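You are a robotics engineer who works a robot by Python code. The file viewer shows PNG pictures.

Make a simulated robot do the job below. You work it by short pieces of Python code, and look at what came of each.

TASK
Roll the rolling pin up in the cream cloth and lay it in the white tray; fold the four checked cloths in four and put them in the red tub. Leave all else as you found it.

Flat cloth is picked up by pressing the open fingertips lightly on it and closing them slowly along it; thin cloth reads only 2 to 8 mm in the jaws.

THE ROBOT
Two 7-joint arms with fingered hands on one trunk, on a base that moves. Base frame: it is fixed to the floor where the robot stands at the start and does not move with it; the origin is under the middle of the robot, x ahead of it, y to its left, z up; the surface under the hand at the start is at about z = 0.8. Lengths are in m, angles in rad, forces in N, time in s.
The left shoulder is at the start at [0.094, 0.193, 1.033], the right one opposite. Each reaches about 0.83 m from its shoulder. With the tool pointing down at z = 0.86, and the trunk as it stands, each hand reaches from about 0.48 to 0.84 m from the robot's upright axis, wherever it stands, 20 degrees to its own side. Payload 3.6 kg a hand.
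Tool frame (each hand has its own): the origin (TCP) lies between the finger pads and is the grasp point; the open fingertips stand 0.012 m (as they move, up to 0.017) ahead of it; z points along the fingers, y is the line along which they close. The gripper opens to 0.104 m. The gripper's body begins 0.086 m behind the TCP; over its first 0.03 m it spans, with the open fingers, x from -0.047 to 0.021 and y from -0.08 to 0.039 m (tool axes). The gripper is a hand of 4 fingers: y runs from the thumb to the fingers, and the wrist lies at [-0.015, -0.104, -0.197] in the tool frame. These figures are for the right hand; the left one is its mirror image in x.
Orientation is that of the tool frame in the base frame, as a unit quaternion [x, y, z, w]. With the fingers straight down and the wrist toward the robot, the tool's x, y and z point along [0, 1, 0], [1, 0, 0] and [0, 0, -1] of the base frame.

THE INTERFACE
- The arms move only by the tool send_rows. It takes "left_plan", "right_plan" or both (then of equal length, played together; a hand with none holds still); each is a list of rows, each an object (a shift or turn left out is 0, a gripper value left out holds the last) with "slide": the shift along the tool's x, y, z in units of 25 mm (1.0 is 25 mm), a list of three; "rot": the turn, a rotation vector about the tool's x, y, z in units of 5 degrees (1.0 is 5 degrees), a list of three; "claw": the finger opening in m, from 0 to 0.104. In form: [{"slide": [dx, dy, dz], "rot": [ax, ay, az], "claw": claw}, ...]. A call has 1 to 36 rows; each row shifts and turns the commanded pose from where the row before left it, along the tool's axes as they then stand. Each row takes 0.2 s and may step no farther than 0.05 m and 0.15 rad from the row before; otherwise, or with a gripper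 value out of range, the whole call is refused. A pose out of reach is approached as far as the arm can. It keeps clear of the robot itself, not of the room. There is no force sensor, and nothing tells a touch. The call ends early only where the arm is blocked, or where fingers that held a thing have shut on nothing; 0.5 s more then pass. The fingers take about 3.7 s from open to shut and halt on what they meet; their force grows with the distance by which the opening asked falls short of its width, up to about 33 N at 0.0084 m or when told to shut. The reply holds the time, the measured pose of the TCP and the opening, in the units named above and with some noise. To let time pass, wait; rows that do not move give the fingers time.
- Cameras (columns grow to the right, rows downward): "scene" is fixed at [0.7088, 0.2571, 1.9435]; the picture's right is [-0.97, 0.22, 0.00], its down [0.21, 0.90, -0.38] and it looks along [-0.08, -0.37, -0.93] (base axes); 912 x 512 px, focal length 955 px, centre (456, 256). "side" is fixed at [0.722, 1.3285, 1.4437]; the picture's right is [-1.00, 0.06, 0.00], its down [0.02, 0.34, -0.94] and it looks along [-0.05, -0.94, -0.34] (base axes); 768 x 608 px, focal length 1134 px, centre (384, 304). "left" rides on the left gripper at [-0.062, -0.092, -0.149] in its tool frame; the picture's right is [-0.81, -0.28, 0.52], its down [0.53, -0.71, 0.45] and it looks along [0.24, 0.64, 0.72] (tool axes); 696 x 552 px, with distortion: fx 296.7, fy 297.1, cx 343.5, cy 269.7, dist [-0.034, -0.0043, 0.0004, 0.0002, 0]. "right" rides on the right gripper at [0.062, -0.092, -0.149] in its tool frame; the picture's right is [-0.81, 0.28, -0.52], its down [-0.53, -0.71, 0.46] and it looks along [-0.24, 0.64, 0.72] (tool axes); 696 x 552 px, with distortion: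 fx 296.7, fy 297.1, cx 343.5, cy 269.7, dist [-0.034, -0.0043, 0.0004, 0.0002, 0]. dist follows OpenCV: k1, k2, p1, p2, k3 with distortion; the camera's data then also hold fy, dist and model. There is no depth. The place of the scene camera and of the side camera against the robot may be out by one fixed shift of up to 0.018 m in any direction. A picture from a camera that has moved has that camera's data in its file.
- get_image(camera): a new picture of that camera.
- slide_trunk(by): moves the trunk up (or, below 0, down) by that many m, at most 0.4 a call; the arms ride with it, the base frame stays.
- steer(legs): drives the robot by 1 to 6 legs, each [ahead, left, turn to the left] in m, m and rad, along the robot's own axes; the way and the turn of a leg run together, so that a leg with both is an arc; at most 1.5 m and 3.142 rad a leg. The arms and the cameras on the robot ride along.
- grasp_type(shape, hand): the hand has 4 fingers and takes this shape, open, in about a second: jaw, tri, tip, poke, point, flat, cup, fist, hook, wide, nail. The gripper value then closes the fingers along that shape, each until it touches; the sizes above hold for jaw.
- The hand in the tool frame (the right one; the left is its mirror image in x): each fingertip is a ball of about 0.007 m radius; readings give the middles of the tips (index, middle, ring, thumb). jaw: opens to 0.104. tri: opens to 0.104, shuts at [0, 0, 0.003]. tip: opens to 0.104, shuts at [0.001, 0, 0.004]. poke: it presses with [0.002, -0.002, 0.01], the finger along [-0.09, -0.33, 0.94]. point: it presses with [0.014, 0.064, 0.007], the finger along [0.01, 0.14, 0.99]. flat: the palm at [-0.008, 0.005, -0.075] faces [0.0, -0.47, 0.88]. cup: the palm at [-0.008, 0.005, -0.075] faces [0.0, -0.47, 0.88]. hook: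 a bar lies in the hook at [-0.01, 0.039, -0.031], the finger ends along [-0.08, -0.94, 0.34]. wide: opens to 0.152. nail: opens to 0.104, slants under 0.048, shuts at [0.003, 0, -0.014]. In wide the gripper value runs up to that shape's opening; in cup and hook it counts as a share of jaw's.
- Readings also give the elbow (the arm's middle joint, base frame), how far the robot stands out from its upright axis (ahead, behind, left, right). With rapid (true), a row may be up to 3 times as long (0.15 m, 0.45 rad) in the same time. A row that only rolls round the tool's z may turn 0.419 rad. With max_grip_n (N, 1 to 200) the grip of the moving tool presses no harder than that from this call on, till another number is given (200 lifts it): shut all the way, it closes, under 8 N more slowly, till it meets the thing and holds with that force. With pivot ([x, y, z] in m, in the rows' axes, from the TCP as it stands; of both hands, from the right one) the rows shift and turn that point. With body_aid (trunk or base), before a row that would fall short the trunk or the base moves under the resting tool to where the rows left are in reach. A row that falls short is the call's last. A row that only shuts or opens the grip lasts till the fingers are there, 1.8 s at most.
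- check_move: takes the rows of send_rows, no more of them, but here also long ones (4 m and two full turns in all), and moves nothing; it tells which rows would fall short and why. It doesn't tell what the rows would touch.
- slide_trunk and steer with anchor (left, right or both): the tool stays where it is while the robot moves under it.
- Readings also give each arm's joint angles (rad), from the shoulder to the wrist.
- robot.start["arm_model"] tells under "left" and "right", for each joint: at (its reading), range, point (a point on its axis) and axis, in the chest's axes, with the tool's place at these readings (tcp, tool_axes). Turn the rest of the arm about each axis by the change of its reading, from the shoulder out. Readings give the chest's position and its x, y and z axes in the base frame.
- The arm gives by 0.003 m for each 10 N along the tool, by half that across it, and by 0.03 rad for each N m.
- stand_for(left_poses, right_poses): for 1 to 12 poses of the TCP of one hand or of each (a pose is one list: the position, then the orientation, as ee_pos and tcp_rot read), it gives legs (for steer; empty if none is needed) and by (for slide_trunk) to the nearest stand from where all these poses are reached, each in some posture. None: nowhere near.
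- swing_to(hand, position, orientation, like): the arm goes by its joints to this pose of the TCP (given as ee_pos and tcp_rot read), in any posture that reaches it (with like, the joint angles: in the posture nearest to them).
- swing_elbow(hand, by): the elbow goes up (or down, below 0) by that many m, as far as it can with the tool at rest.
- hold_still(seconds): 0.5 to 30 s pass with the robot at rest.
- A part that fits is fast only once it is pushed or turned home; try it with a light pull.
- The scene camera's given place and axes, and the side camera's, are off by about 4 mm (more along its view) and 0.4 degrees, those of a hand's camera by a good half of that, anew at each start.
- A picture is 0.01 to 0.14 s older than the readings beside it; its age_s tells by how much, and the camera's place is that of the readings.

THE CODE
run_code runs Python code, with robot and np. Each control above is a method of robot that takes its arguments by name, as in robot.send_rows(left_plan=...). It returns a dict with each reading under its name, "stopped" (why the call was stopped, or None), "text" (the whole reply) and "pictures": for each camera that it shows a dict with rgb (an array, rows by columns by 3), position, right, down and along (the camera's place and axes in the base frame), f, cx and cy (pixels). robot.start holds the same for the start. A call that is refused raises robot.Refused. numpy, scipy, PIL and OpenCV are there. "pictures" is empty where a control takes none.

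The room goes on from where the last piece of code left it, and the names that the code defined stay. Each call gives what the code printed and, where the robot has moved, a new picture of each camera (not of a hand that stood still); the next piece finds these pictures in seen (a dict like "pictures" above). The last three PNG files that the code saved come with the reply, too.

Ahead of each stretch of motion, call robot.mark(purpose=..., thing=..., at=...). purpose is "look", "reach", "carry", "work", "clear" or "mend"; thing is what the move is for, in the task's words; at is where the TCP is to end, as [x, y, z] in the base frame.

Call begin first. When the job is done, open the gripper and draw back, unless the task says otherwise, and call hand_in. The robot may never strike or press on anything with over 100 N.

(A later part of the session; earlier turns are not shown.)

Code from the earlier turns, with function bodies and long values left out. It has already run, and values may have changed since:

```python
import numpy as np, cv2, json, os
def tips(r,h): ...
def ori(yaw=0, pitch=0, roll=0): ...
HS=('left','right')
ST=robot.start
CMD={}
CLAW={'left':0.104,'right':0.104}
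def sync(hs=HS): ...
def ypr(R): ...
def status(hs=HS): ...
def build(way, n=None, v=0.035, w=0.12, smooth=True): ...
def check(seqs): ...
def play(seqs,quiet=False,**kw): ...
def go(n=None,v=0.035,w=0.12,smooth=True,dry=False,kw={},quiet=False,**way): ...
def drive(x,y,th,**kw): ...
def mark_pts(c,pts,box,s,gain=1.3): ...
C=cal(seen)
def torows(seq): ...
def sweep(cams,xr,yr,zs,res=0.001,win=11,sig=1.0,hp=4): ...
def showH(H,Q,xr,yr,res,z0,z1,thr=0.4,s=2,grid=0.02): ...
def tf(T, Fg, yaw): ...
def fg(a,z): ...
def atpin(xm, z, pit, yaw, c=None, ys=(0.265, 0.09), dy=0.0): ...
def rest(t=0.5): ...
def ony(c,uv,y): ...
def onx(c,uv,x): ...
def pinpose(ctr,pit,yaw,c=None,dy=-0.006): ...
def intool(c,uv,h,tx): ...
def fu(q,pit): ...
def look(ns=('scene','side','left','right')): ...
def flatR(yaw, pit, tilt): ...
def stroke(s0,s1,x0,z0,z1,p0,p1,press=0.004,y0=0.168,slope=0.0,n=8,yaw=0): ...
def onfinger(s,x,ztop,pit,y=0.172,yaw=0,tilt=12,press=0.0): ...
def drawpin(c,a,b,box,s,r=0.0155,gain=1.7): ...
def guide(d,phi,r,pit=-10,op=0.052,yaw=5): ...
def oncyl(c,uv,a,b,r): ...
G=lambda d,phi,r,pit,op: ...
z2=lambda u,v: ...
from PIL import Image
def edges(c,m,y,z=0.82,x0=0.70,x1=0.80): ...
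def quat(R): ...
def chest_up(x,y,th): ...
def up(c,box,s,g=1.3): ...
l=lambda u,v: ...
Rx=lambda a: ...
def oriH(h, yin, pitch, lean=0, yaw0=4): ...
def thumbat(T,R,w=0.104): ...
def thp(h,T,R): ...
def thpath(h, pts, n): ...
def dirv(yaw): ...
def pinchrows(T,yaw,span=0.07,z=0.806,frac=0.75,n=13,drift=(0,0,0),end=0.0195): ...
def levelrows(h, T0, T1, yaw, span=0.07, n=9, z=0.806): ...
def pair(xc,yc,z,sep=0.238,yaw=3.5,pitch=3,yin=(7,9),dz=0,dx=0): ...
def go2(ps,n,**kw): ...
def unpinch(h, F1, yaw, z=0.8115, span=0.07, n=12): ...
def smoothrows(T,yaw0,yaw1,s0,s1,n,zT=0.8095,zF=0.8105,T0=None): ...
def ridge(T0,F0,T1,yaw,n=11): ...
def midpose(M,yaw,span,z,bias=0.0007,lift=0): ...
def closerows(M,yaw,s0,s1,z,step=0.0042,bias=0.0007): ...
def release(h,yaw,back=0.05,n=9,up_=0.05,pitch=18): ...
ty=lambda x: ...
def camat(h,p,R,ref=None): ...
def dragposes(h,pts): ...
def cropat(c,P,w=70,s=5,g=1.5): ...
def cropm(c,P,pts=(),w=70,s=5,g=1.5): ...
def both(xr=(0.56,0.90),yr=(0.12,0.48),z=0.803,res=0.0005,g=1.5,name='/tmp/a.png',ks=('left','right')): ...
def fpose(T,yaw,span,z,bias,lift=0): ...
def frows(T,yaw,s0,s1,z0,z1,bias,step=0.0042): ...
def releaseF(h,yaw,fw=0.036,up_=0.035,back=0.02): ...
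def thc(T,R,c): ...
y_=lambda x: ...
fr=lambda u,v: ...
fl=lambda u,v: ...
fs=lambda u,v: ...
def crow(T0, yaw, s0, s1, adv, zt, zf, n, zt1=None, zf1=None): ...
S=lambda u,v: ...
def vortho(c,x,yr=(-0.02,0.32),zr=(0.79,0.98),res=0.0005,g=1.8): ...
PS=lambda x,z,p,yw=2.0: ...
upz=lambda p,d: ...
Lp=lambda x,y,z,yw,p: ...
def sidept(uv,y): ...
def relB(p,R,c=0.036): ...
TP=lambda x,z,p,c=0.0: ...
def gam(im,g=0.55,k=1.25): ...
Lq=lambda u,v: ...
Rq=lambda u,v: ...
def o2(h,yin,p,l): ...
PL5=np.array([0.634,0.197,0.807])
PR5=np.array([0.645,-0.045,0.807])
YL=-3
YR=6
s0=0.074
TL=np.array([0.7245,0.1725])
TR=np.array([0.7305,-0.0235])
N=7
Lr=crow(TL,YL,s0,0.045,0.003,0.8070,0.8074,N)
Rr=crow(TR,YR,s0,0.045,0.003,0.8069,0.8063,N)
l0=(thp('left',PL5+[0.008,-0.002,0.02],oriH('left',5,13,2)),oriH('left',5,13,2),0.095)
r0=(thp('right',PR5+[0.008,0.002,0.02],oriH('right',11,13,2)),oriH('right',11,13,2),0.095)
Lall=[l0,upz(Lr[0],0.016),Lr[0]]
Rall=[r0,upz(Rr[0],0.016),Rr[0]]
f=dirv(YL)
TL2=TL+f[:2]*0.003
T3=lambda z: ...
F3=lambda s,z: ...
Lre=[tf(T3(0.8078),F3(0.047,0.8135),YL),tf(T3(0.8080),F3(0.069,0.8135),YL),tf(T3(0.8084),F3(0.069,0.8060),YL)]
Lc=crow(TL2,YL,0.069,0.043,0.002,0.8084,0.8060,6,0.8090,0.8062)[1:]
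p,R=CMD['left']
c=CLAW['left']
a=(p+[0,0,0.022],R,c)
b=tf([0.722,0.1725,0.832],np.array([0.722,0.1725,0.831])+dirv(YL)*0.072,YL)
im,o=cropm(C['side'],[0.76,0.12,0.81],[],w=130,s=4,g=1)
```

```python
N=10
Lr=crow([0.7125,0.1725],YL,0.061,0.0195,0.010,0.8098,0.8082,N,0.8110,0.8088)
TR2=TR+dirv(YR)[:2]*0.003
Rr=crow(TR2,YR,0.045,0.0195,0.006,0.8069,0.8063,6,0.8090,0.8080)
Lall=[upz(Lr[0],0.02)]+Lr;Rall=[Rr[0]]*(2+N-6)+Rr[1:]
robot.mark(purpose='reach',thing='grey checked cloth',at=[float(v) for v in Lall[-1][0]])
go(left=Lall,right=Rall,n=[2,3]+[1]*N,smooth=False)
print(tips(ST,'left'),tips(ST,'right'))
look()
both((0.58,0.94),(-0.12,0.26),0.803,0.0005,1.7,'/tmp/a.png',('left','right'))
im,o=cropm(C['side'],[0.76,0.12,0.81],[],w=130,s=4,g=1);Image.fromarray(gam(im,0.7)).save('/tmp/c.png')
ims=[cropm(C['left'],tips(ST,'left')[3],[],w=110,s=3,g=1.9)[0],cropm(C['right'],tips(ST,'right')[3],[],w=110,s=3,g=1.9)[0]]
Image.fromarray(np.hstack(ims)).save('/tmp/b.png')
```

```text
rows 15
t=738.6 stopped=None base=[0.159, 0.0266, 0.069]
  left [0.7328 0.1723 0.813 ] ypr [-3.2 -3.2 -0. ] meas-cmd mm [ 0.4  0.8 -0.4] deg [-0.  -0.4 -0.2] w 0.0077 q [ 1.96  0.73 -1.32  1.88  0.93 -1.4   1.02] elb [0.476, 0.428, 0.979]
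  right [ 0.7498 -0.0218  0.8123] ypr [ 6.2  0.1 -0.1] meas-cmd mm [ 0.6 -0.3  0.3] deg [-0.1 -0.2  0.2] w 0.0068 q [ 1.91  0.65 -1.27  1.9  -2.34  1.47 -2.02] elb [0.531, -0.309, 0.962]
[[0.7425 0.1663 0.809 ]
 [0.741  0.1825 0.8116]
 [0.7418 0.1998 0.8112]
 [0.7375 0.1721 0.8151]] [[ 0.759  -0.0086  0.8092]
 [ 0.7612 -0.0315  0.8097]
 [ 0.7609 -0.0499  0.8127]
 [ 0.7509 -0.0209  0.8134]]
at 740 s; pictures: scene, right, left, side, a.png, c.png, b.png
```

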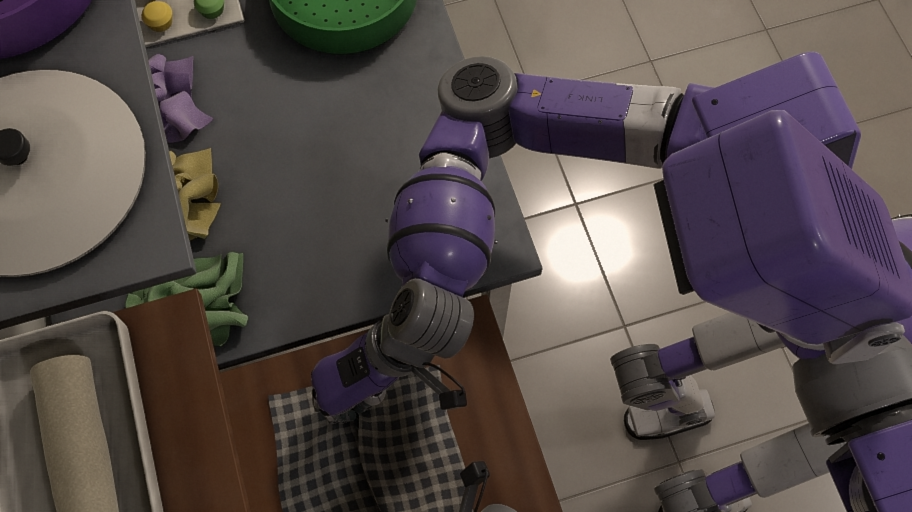

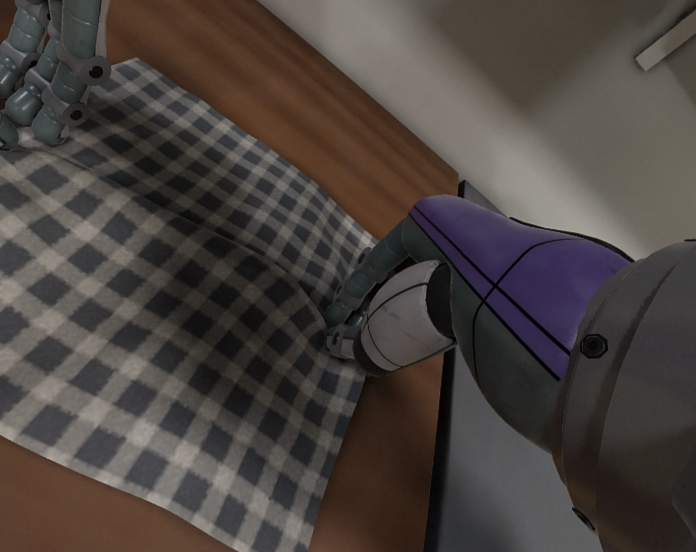

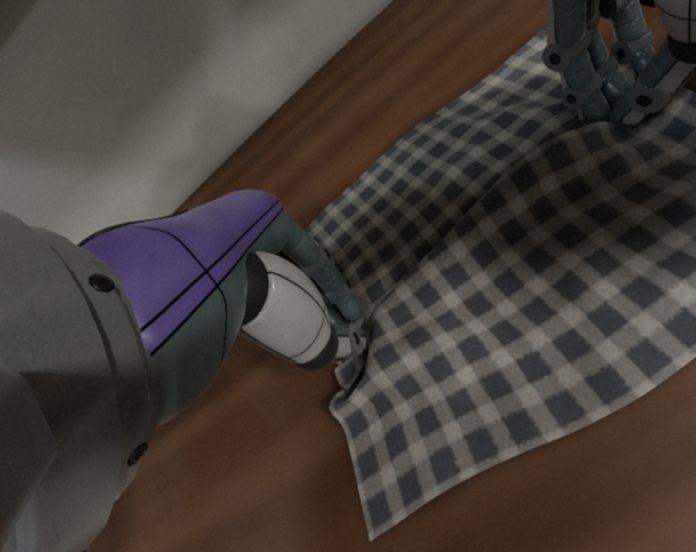

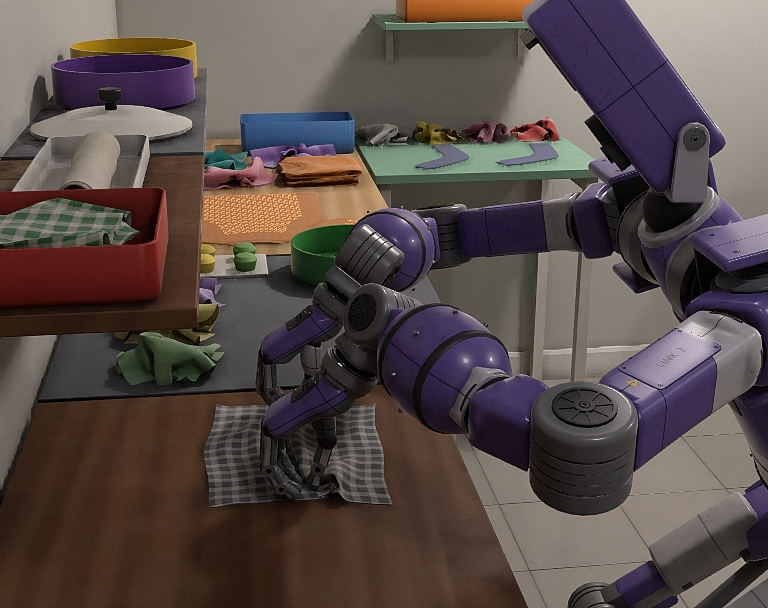

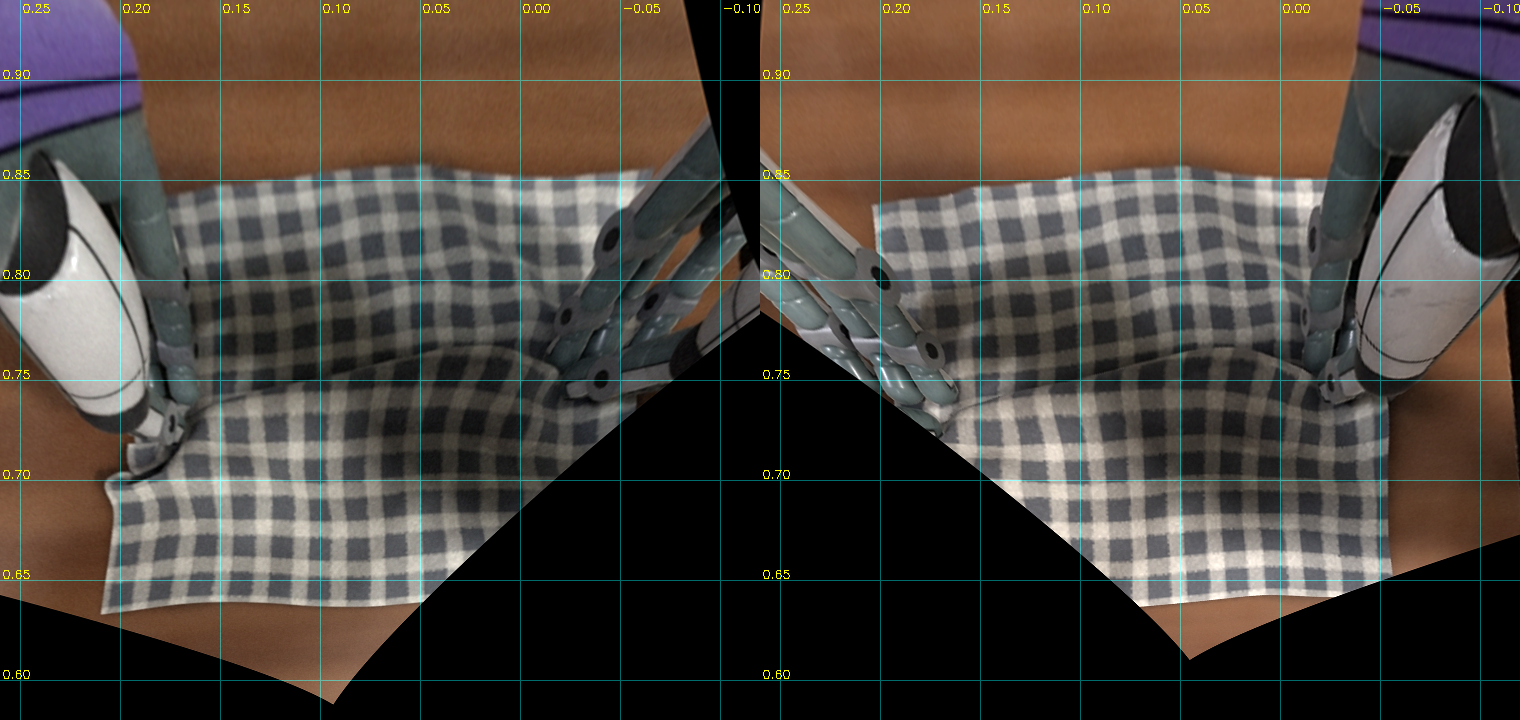

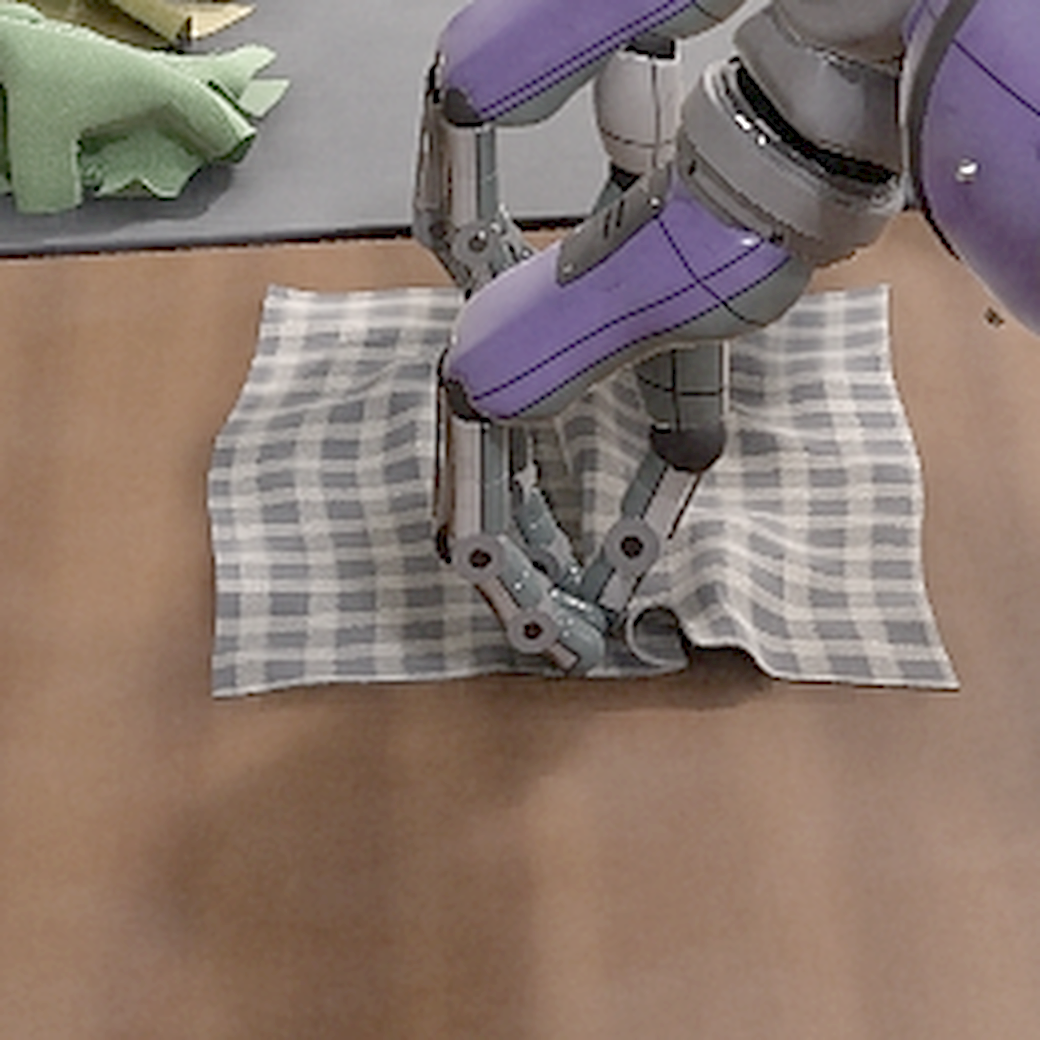

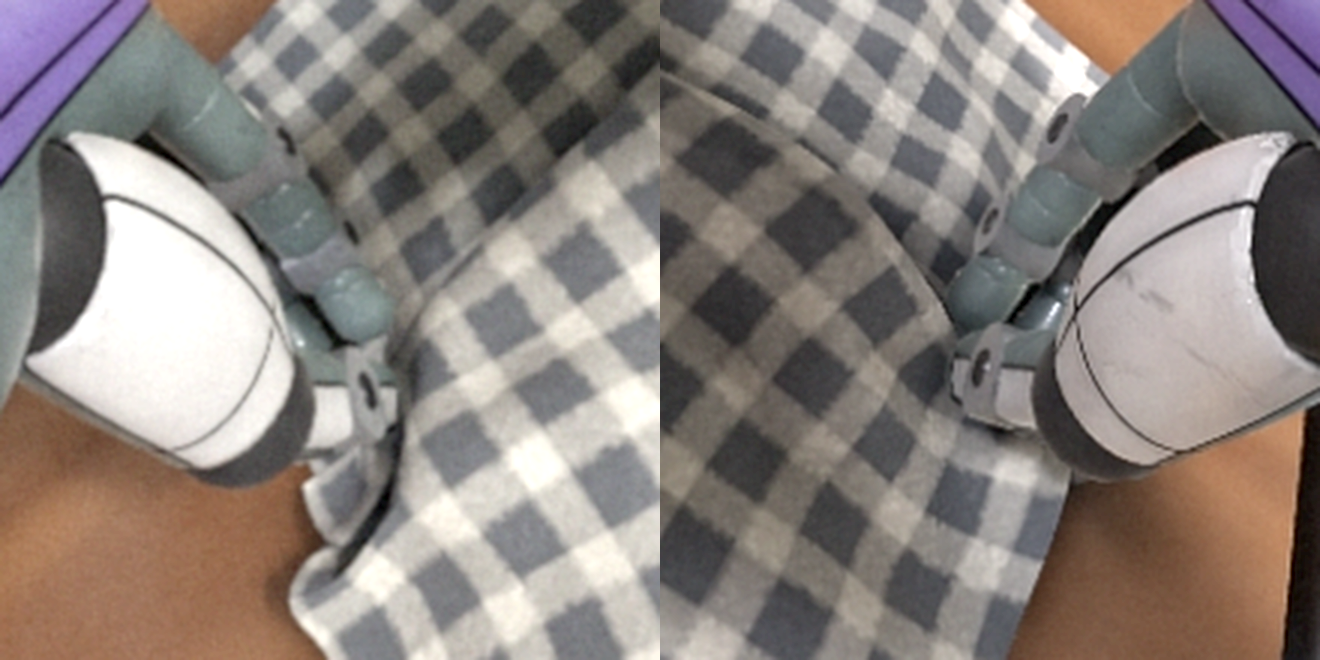

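```python
pr,Rr_=CMD['right'];pl,Rl=CMD['left']
robot.mark(purpose='mend',thing='grey checked cloth',at=[0.742,0.172,0.875])
go(left=[(pl+[0,0,0.02],Rl,0.012),(np.array([0.742,0.172,0.875]),ori(-3,1),0.05)],n=[3,6])
go(right=[(pr,Rr_,0.0)],n=[1],smooth=False,kw=dict(max_grip_n=12))
go(right=[(pr+[-0.003,0,0.02],Rr_,0.0),(pr+[-0.005,0.003,0.055],ori(6,2),0.0)],n=[2,4])
look()
both((0.58,0.94),(-0.12,0.26),0.803,0.0005,1.7,'/tmp/a.png',('left','right'))
im,o=cropm(C['side'],[0.76,0.12,0.82],[],w=130,s=4,g=1);Image.fromarray(gam(im,0.7)).save('/tmp/c.png')
```

```text
rows 9
t=742.5 stopped=None base=[0.159, 0.0266, 0.069]
  left [0.7425 0.1736 0.8751] ypr [-3.2  1.1 -0.2] meas-cmd mm [0.5 1.6 0.1] deg [-0.2 -0.  -0.2] w 0.0486 q [ 2.05  0.73 -1.24  1.9   0.97 -1.45  0.99] elb [0.48, 0.429, 1.001]
rows 1
t=743.0 stopped=None base=[0.159, 0.0266, 0.069]
  right [ 0.7498 -0.0219  0.8119] ypr [ 6.2 -0.  -0.2] meas-cmd mm [ 0.6 -0.4 -0.1] deg [-0.2 -0.1  0.2] w 0.0029 q [ 1.91  0.65 -1.27  1.89 -2.34  1.47 -2.02] elb [0.531, -0.309, 0.962]
STOPPED time: 744.5
left_ee_pos: [0.7424, 0.1735, 0.8748]
left_tcp_rot: [0.727, 0.687, 0.005, 0.008]
left_width: 0.0495
left_shape: jaw
left_fingertips: [[-0.0057, 0.032, 0.0044], [0.0111, 0.0313, 0.0039], [0.0275, 0.0334, 0.0002], [0.0, -0.0331, 0.0031]]
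left_joint angles: [2.044, 0.73, -1.243, 1.901, 0.969, -1.454, 0.993]
left_elbow: [0.48, 0.429, 1.001]
right_ee_pos: [0.7444, -0.0203, 0.8578]
right_tcp_rot: [0.668, 0.744, 0.008, 0.008]
right_width: 0.0
right_shape: jaw
right_fingertips: [[0.006, 0.006, 0.0038], [-0.0113, 0.0042, 0.0042], [-0.0276, 0.0028, 0.0004], [-0.0011, -0.0037, 0.0035]]
right_joint angles: [1.983, 0.651, -1.227, 1.934, -2.279, 1.546, -2.023]
right_elbow: [0.536, -0.309, 0.983]
right joints allow a turn about the tool's z of: [2.793, -0.698]
trunk travel left (down, up): [-0.259, 0.277]
robot x, y, heading: [0.159, 0.0267, 0.069]
stands out: [0.66, 0.29, 0.45, 0.43]
chest position: [0.2375, 0.0335, 1.0434]
chest axes: [[0.8046, 0.0488, -0.5918], [-0.0606, 0.9982, -0.0001], [0.5907, 0.0359, 0.8061]]
stopped in row 6 (right hand): the held thing left the tool; the commanded pose is now the measured one
t=744.5 stopped=stopped in row 6 (right hand): the held thing left the tool; the commanded pose is now the measured one base=[0.159, 0.0267, 0.069]
  left [0.7424 0.1735 0.8748] ypr [-3.2  1.1 -0.2] meas-cmd mm [ 0.4  1.5 -0.2] deg [-0.2 -0.  -0.2] w 0.0495 q [ 2.04  0.73 -1.24  1.9   0.97 -1.45  0.99] elb [0.48, 0.429, 1.001]
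  right [ 0.7444 -0.0203  0.8578] ypr [ 6.2  1.3 -0.1] meas-cmd mm [ 0.2 -1.8 -9.2] deg [-0.1  0.7  0.2] w 0.0 q [ 1.98  0.65 -1.23  1.93 -2.28  1.55 -2.02] elb [0.536, -0.309, 0.983]
Traceback (most recent call last):
  File "code243", line 6, in <module>
    go(right=[(pr+[-0.003,0,0.02],Rr_,0.0),(pr+[-0.005,0.003,0.055],ori(6,2),0.0)],n=[2,4])
    ~~^^^^^^^^^^^^^^^^^^^^^^^^^^^^^^^^^^^^^^^^^^^^^^^^^^^^^^^^^^^^^^^^^^^^^^^^^^^^^^^^^^^^^
  File "code10", line 72, in go
    return play(s,quiet,**kw)
  File "code10", line 66, in play
    print('STOPPED',r['text']); status(); sync(list(seqs)); raise RuntimeError('stopped')
                                                            ^^^^^^^^^^^^^^^^^^^^^^^^^^^^^
RuntimeError: stopped
at 745 s; pictures: scene, right, left, side
```

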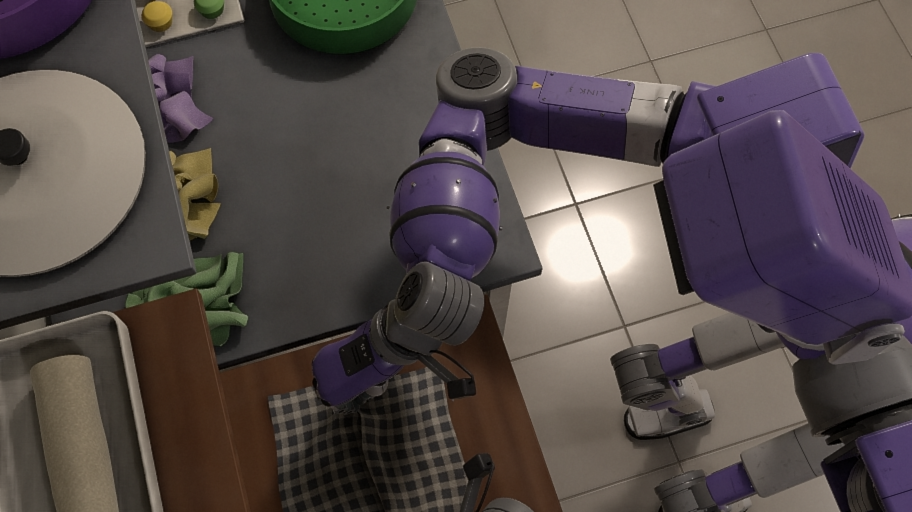

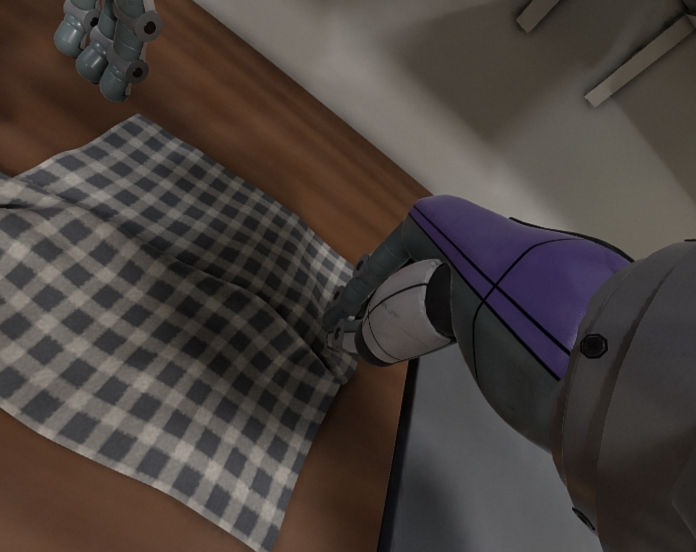

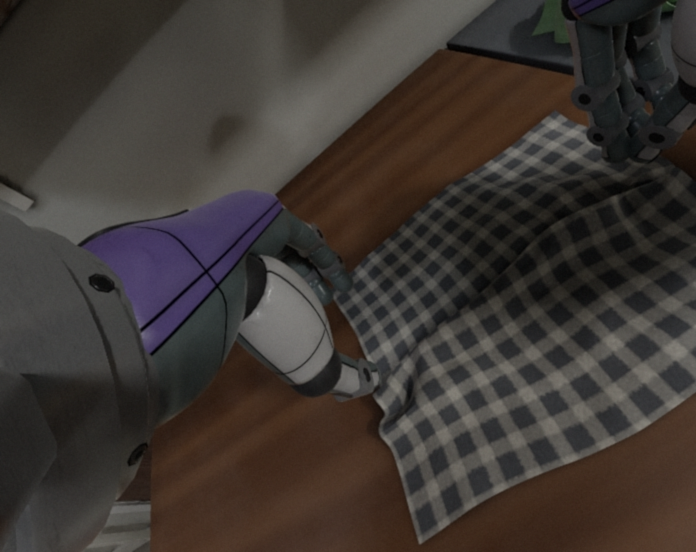

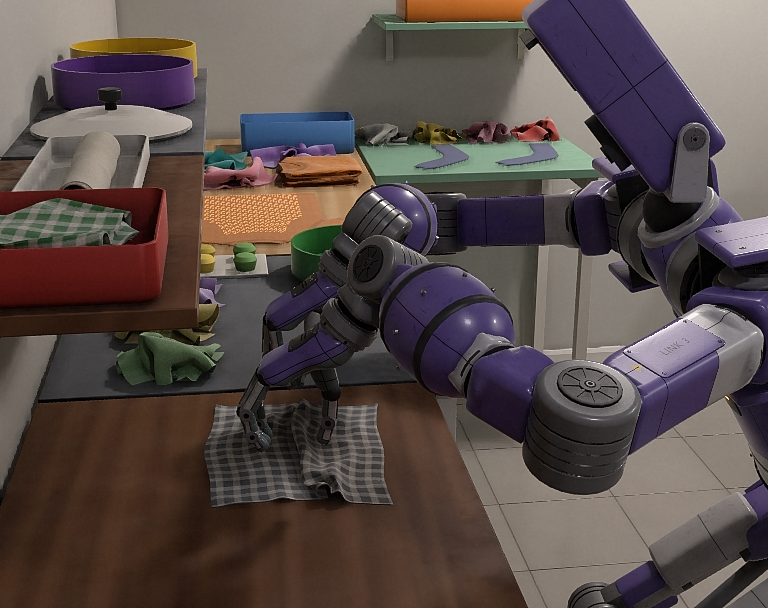

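```python
look()
both((0.60,0.90),(-0.10,0.25),0.815,0.0005,2.0,'/tmp/a.png',('left','right'))
im,o=cropm(C['side'],[0.745,0.10,0.81],[],w=100,s=6,g=1);Image.fromarray(gam(im,0.7)).save('/tmp/c.png')
Image.fromarray(gam(np.hstack([cv2.resize(C['left']['rgb'][130:480,346:696],None,fx=2.3,fy=2.3,interpolation=cv2.INTER_CUBIC),cv2.resize(C['right']['rgb'][130:480,20:370],None,fx=2.3,fy=2.3,interpolation=cv2.INTER_CUBIC)]),0.7,1.35)).save('/tmp/b.png')
```

```text
at 745 s; pictures: a.png, c.png, b.png
```

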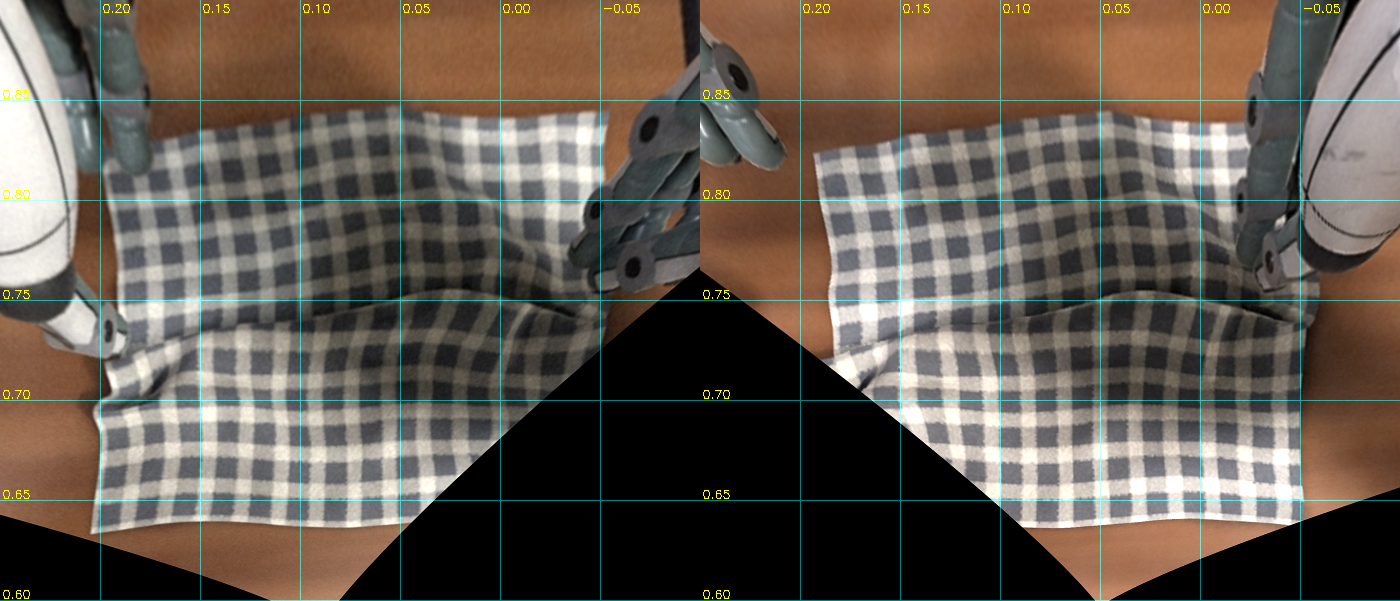

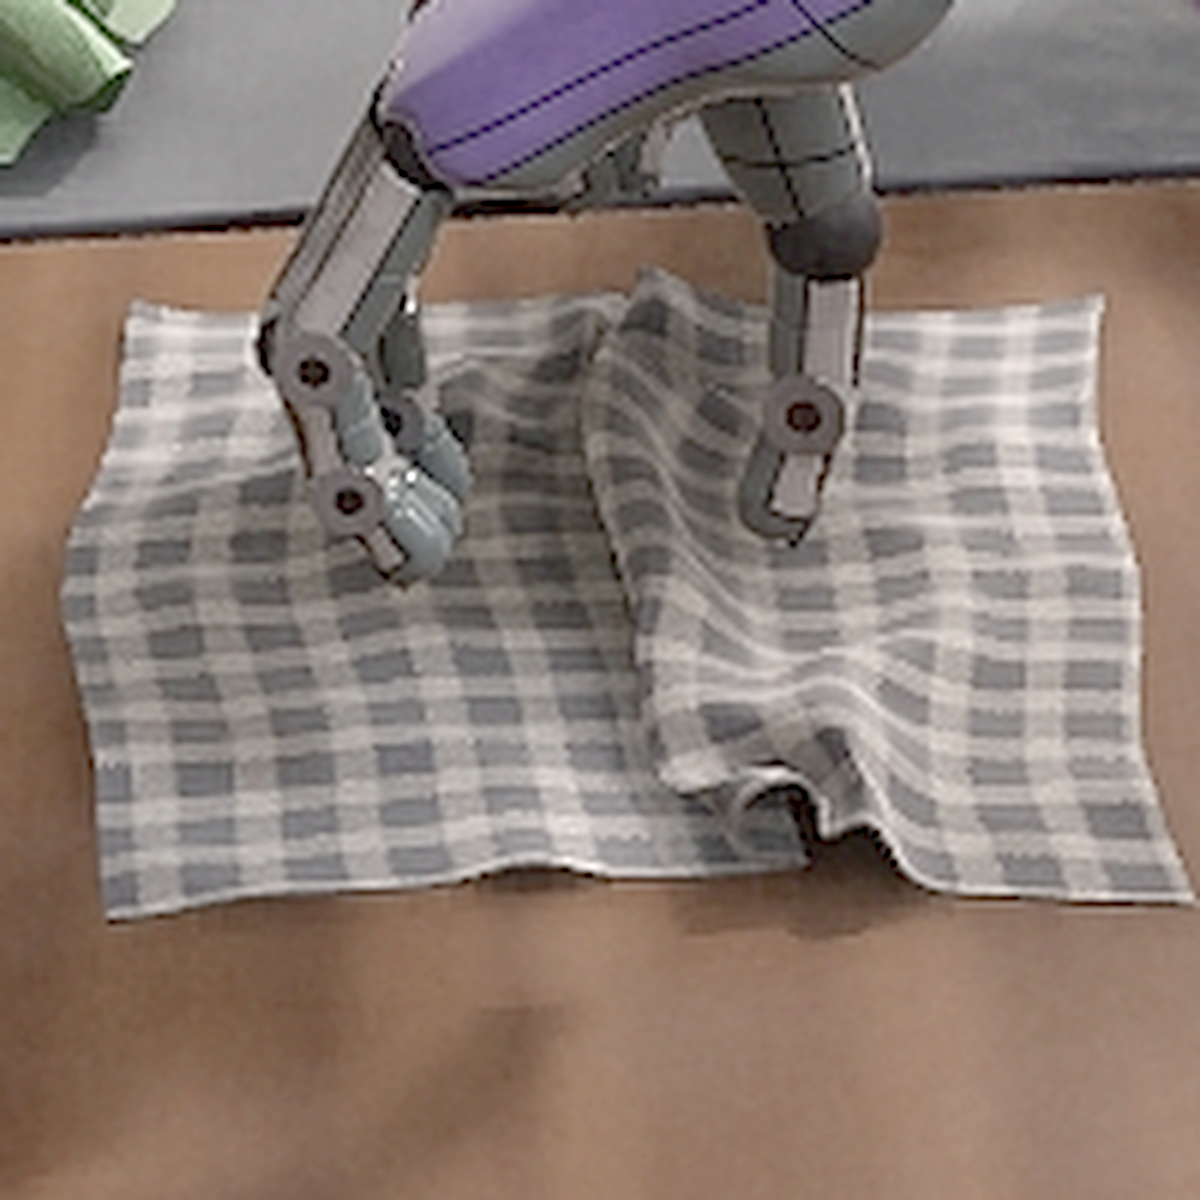

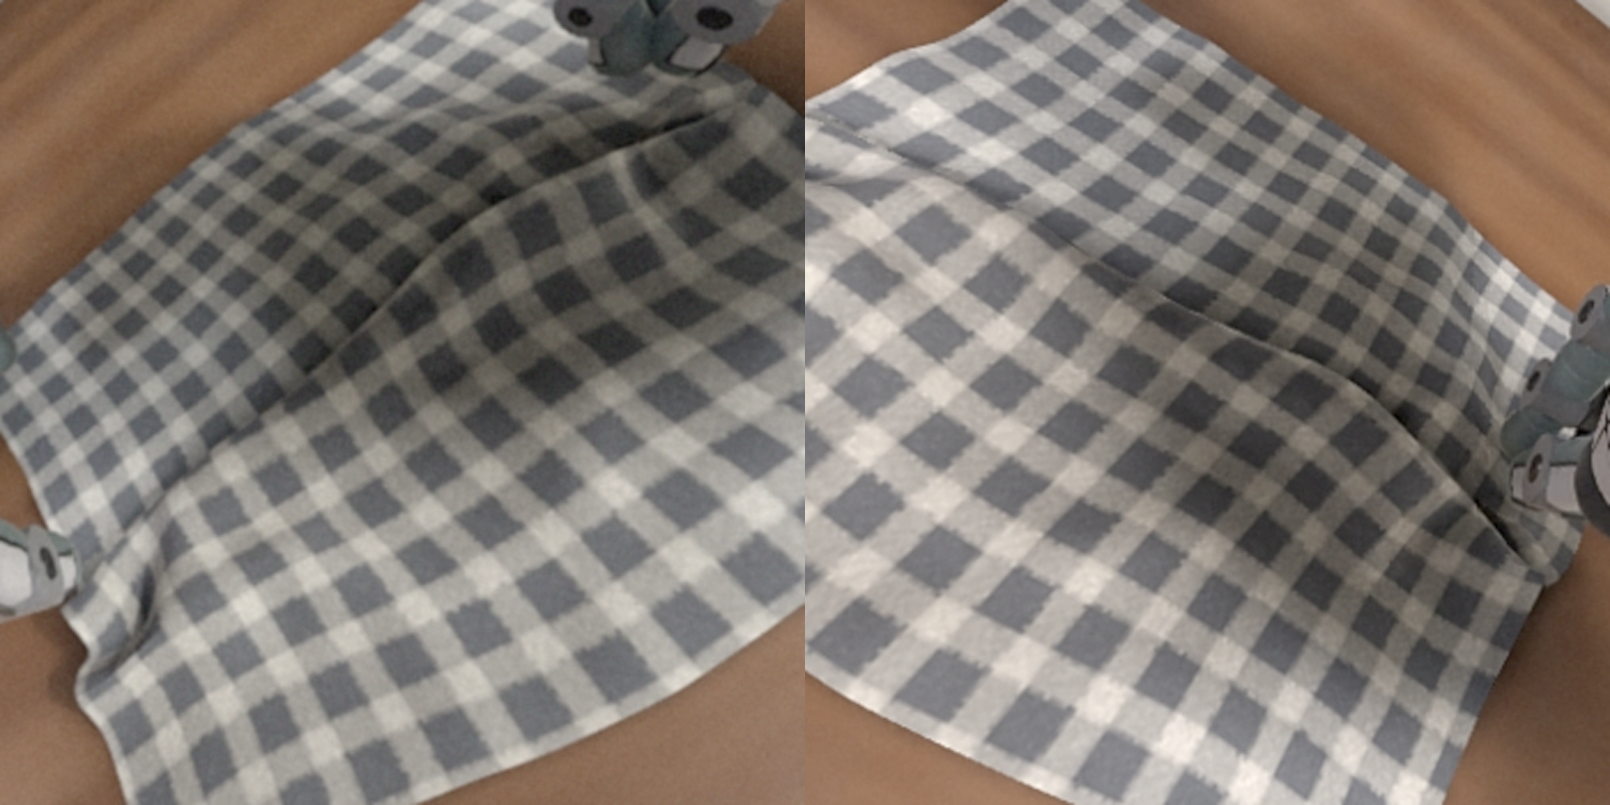

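```python
sync();CLAW['right']=0.0
def fp(F,yaw,zf,dx=0.070,dz=0.022):
    F=np.array([F[0],F[1],zf]);return tf(F-dirv(yaw)*dx+[0,0,dz],F,yaw)
YL=-2;YR=5
FLa=np.array([0.752,0.163]);FRa=np.array([0.766,-0.020])
FLb=FLa+[0.053,0.003];FRb=FRa+[0.045,0.0]
L=[fp(FLa,YL,0.838,dz=0.015),fp(FLa,YL,0.8075),fp(FLb,YL,0.8075)]
Rr=[fp(FRa,YR,0.838,dz=0.015),fp(FRa,YR,0.8068),fp(FRb,YR,0.8068)]
robot.mark(purpose='mend',thing='grey checked cloth',at=[float(v) for v in L[-1][0]])
go(left=L,right=Rr,n=[9,4,8],smooth=False,kw=dict(max_grip_n=5))
print(tips(ST,'left'),tips(ST,'right'))
look()
both((0.58,0.94),(-0.12,0.26),0.803,0.0005,1.7,'/tmp/a.png',('left','right'))
im,o=cropm(C['side'],[0.76,0.12,0.82],[],w=130,s=4,g=1);Image.fromarray(gam(im,0.7)).save('/tmp/c.png')
```

```text
rows 21
t=749.1 stopped=None base=[0.159, 0.0266, 0.069]
  left [0.7707 0.1667 0.8237] ypr [ -2.  -16.5  -0. ] meas-cmd mm [-0.3 -0.5  1.8] deg [-0.  -0.2  0. ] w 0.0574 q [ 2.05  0.52 -1.28  1.45  1.15 -1.5   0.78] elb [0.516, 0.375, 0.994]
  right [ 0.777  -0.0224  0.8223] ypr [  5.  -16.5  -0. ] meas-cmd mm [-0.1  0.6  1.1] deg [ 0.  -0.2 -0. ] w 0.057 q [ 2.01  0.49 -1.24  1.47 -2.05  1.57 -2.26] elb [0.557, -0.262, 0.984]
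[[0.8044 0.1595 0.8102]
 [0.8039 0.177  0.8106]
 [0.8061 0.193  0.8133]
 [0.7349 0.1678 0.8314]] [[ 0.8098 -0.0143  0.8101]
 [ 0.8115 -0.03    0.8086]
 [ 0.8131 -0.0469  0.8125]
 [ 0.7412 -0.0258  0.8308]]
at 750 s; pictures: scene, right, left, side, a.png, c.png
```

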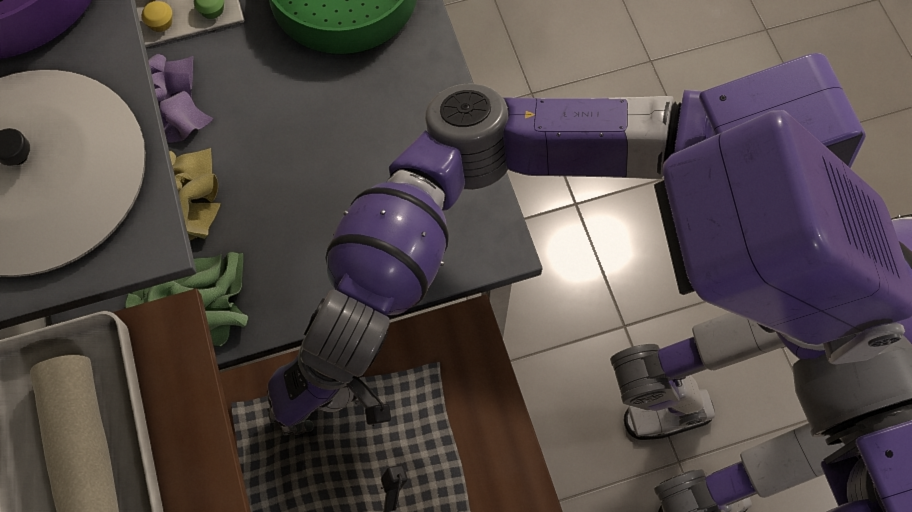

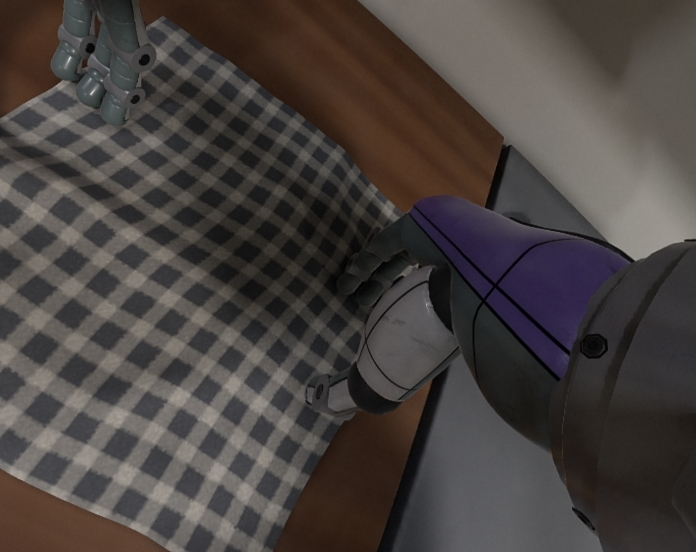

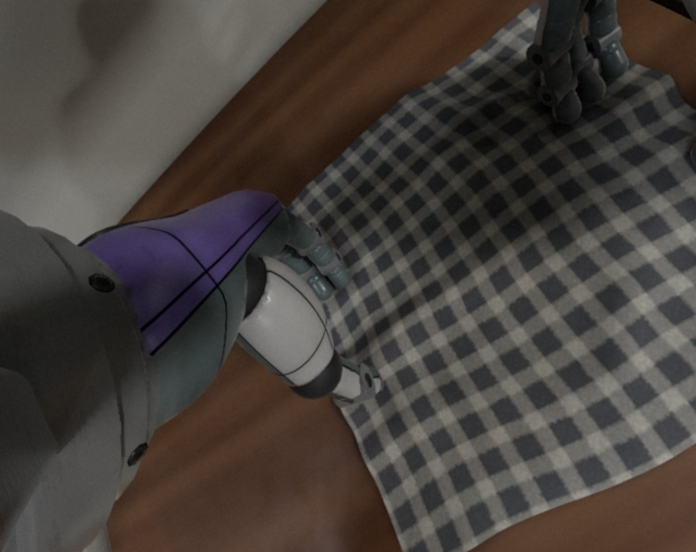

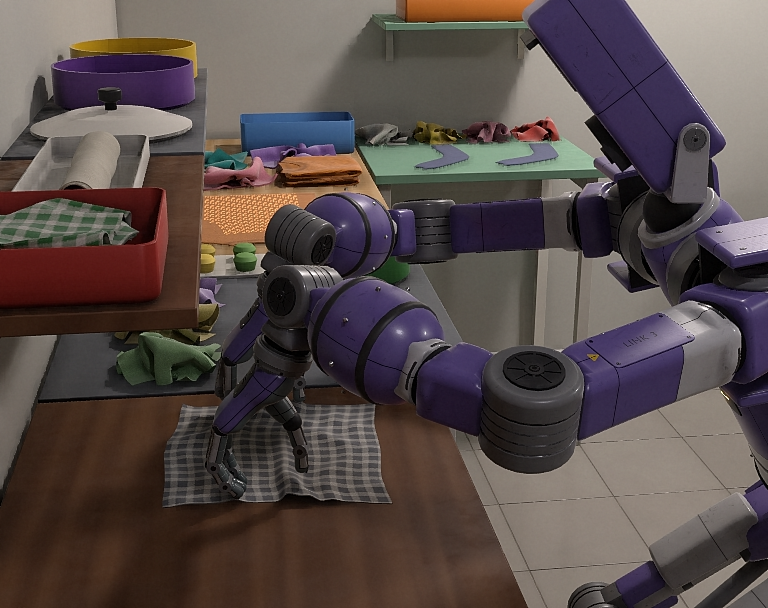

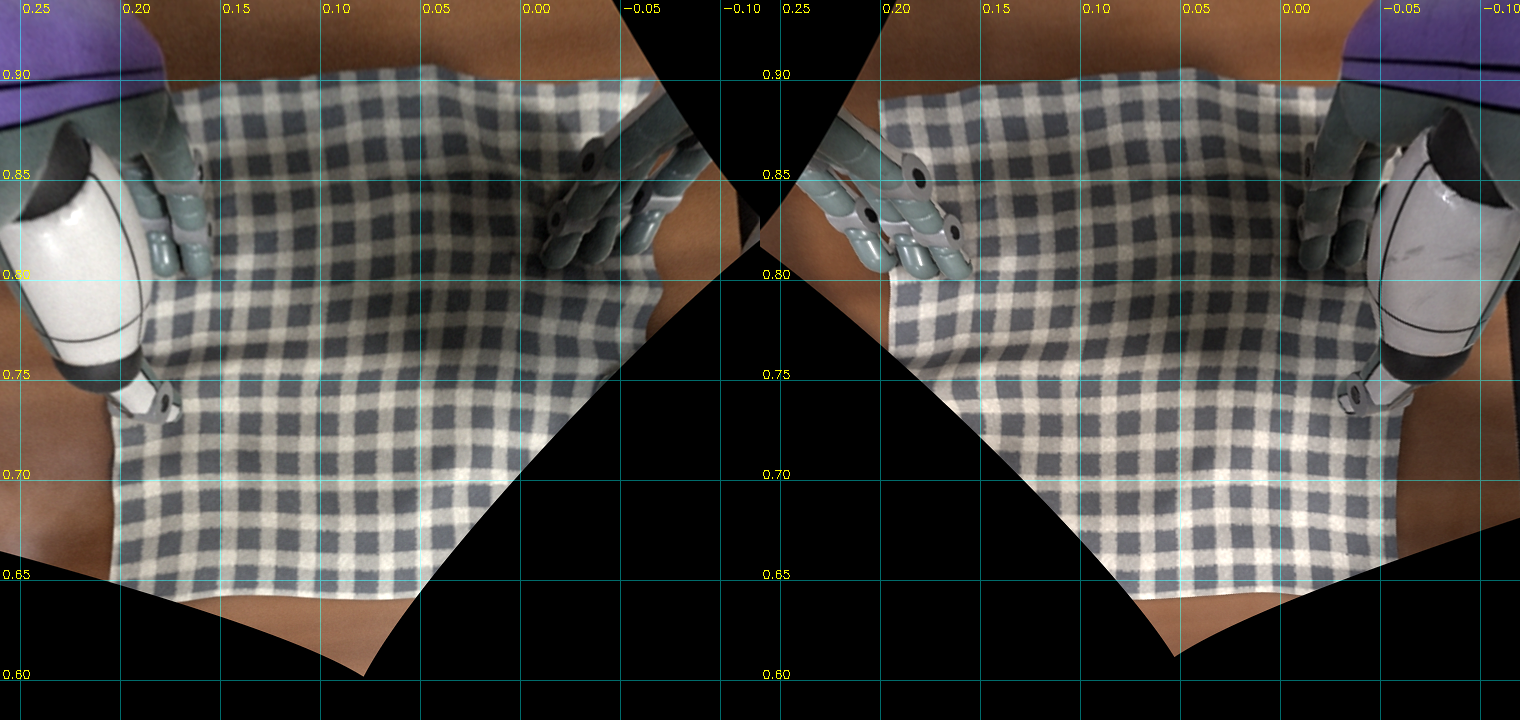

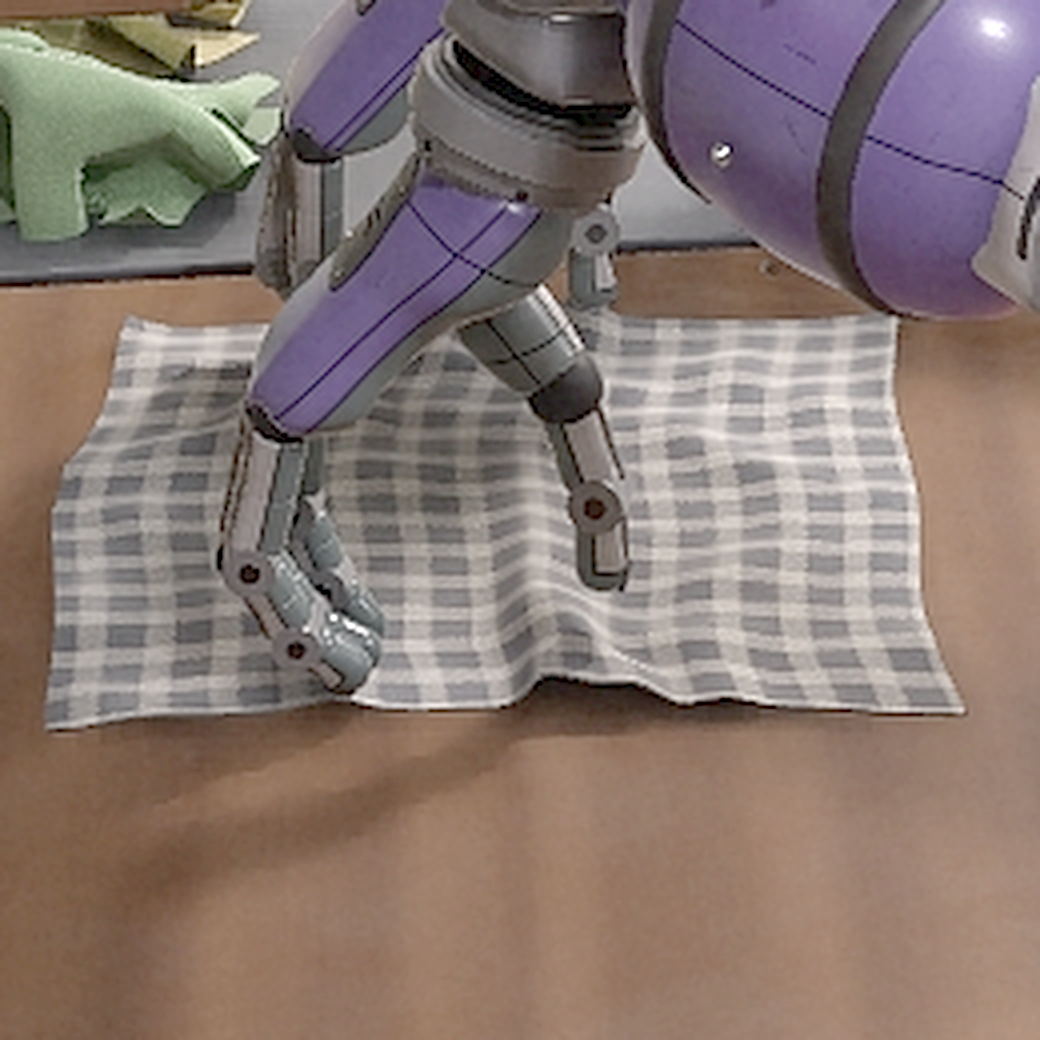

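```python
import inspect
status()
```

```text
t=749.1 stopped=None base=[0.159, 0.0266, 0.069]
  left [0.7707 0.1667 0.8237] ypr [ -2.  -16.5  -0. ] meas-cmd mm [-0.3 -0.5  1.8] deg [-0.  -0.2  0. ] w 0.0574 q [ 2.05  0.52 -1.28  1.45  1.15 -1.5   0.78] elb [0.516, 0.375, 0.994]
  right [ 0.777  -0.0224  0.8223] ypr [  5.  -16.5  -0. ] meas-cmd mm [-0.1  0.6  1.1] deg [ 0.  -0.2 -0. ] w 0.057 q [ 2.01  0.49 -1.24  1.47 -2.05  1.57 -2.26] elb [0.557, -0.262, 0.984]
at 750 s; pictures: none, as the robot has not moved
```

```python
look()
Image.fromarray(C['scene']['rgb']).save('/tmp/s.png')
Image.fromarray(np.hstack([gam(C['left']['rgb'],1.4),gam(C['right']['rgb'],1.4)])).save('/tmp/h.png')
both(xr=(0.60,0.93),yr=(-0.10,0.25),z=0.803,res=0.0006,g=1.5,name='/tmp/a.png',ks=('scene','left','right'))
for h in HS: print(h,tips(ST,h).round(4))
```

```text
left [[0.8044 0.1595 0.8102]
 [0.8039 0.177  0.8106]
 [0.8061 0.193  0.8133]
 [0.7349 0.1678 0.8314]]
right [[ 0.8098 -0.0143  0.8101]
 [ 0.8115 -0.03    0.8086]
 [ 0.8131 -0.0469  0.8125]
 [ 0.7412 -0.0258  0.8308]]
at 750 s; pictures: s.png, h.png, a.png
```

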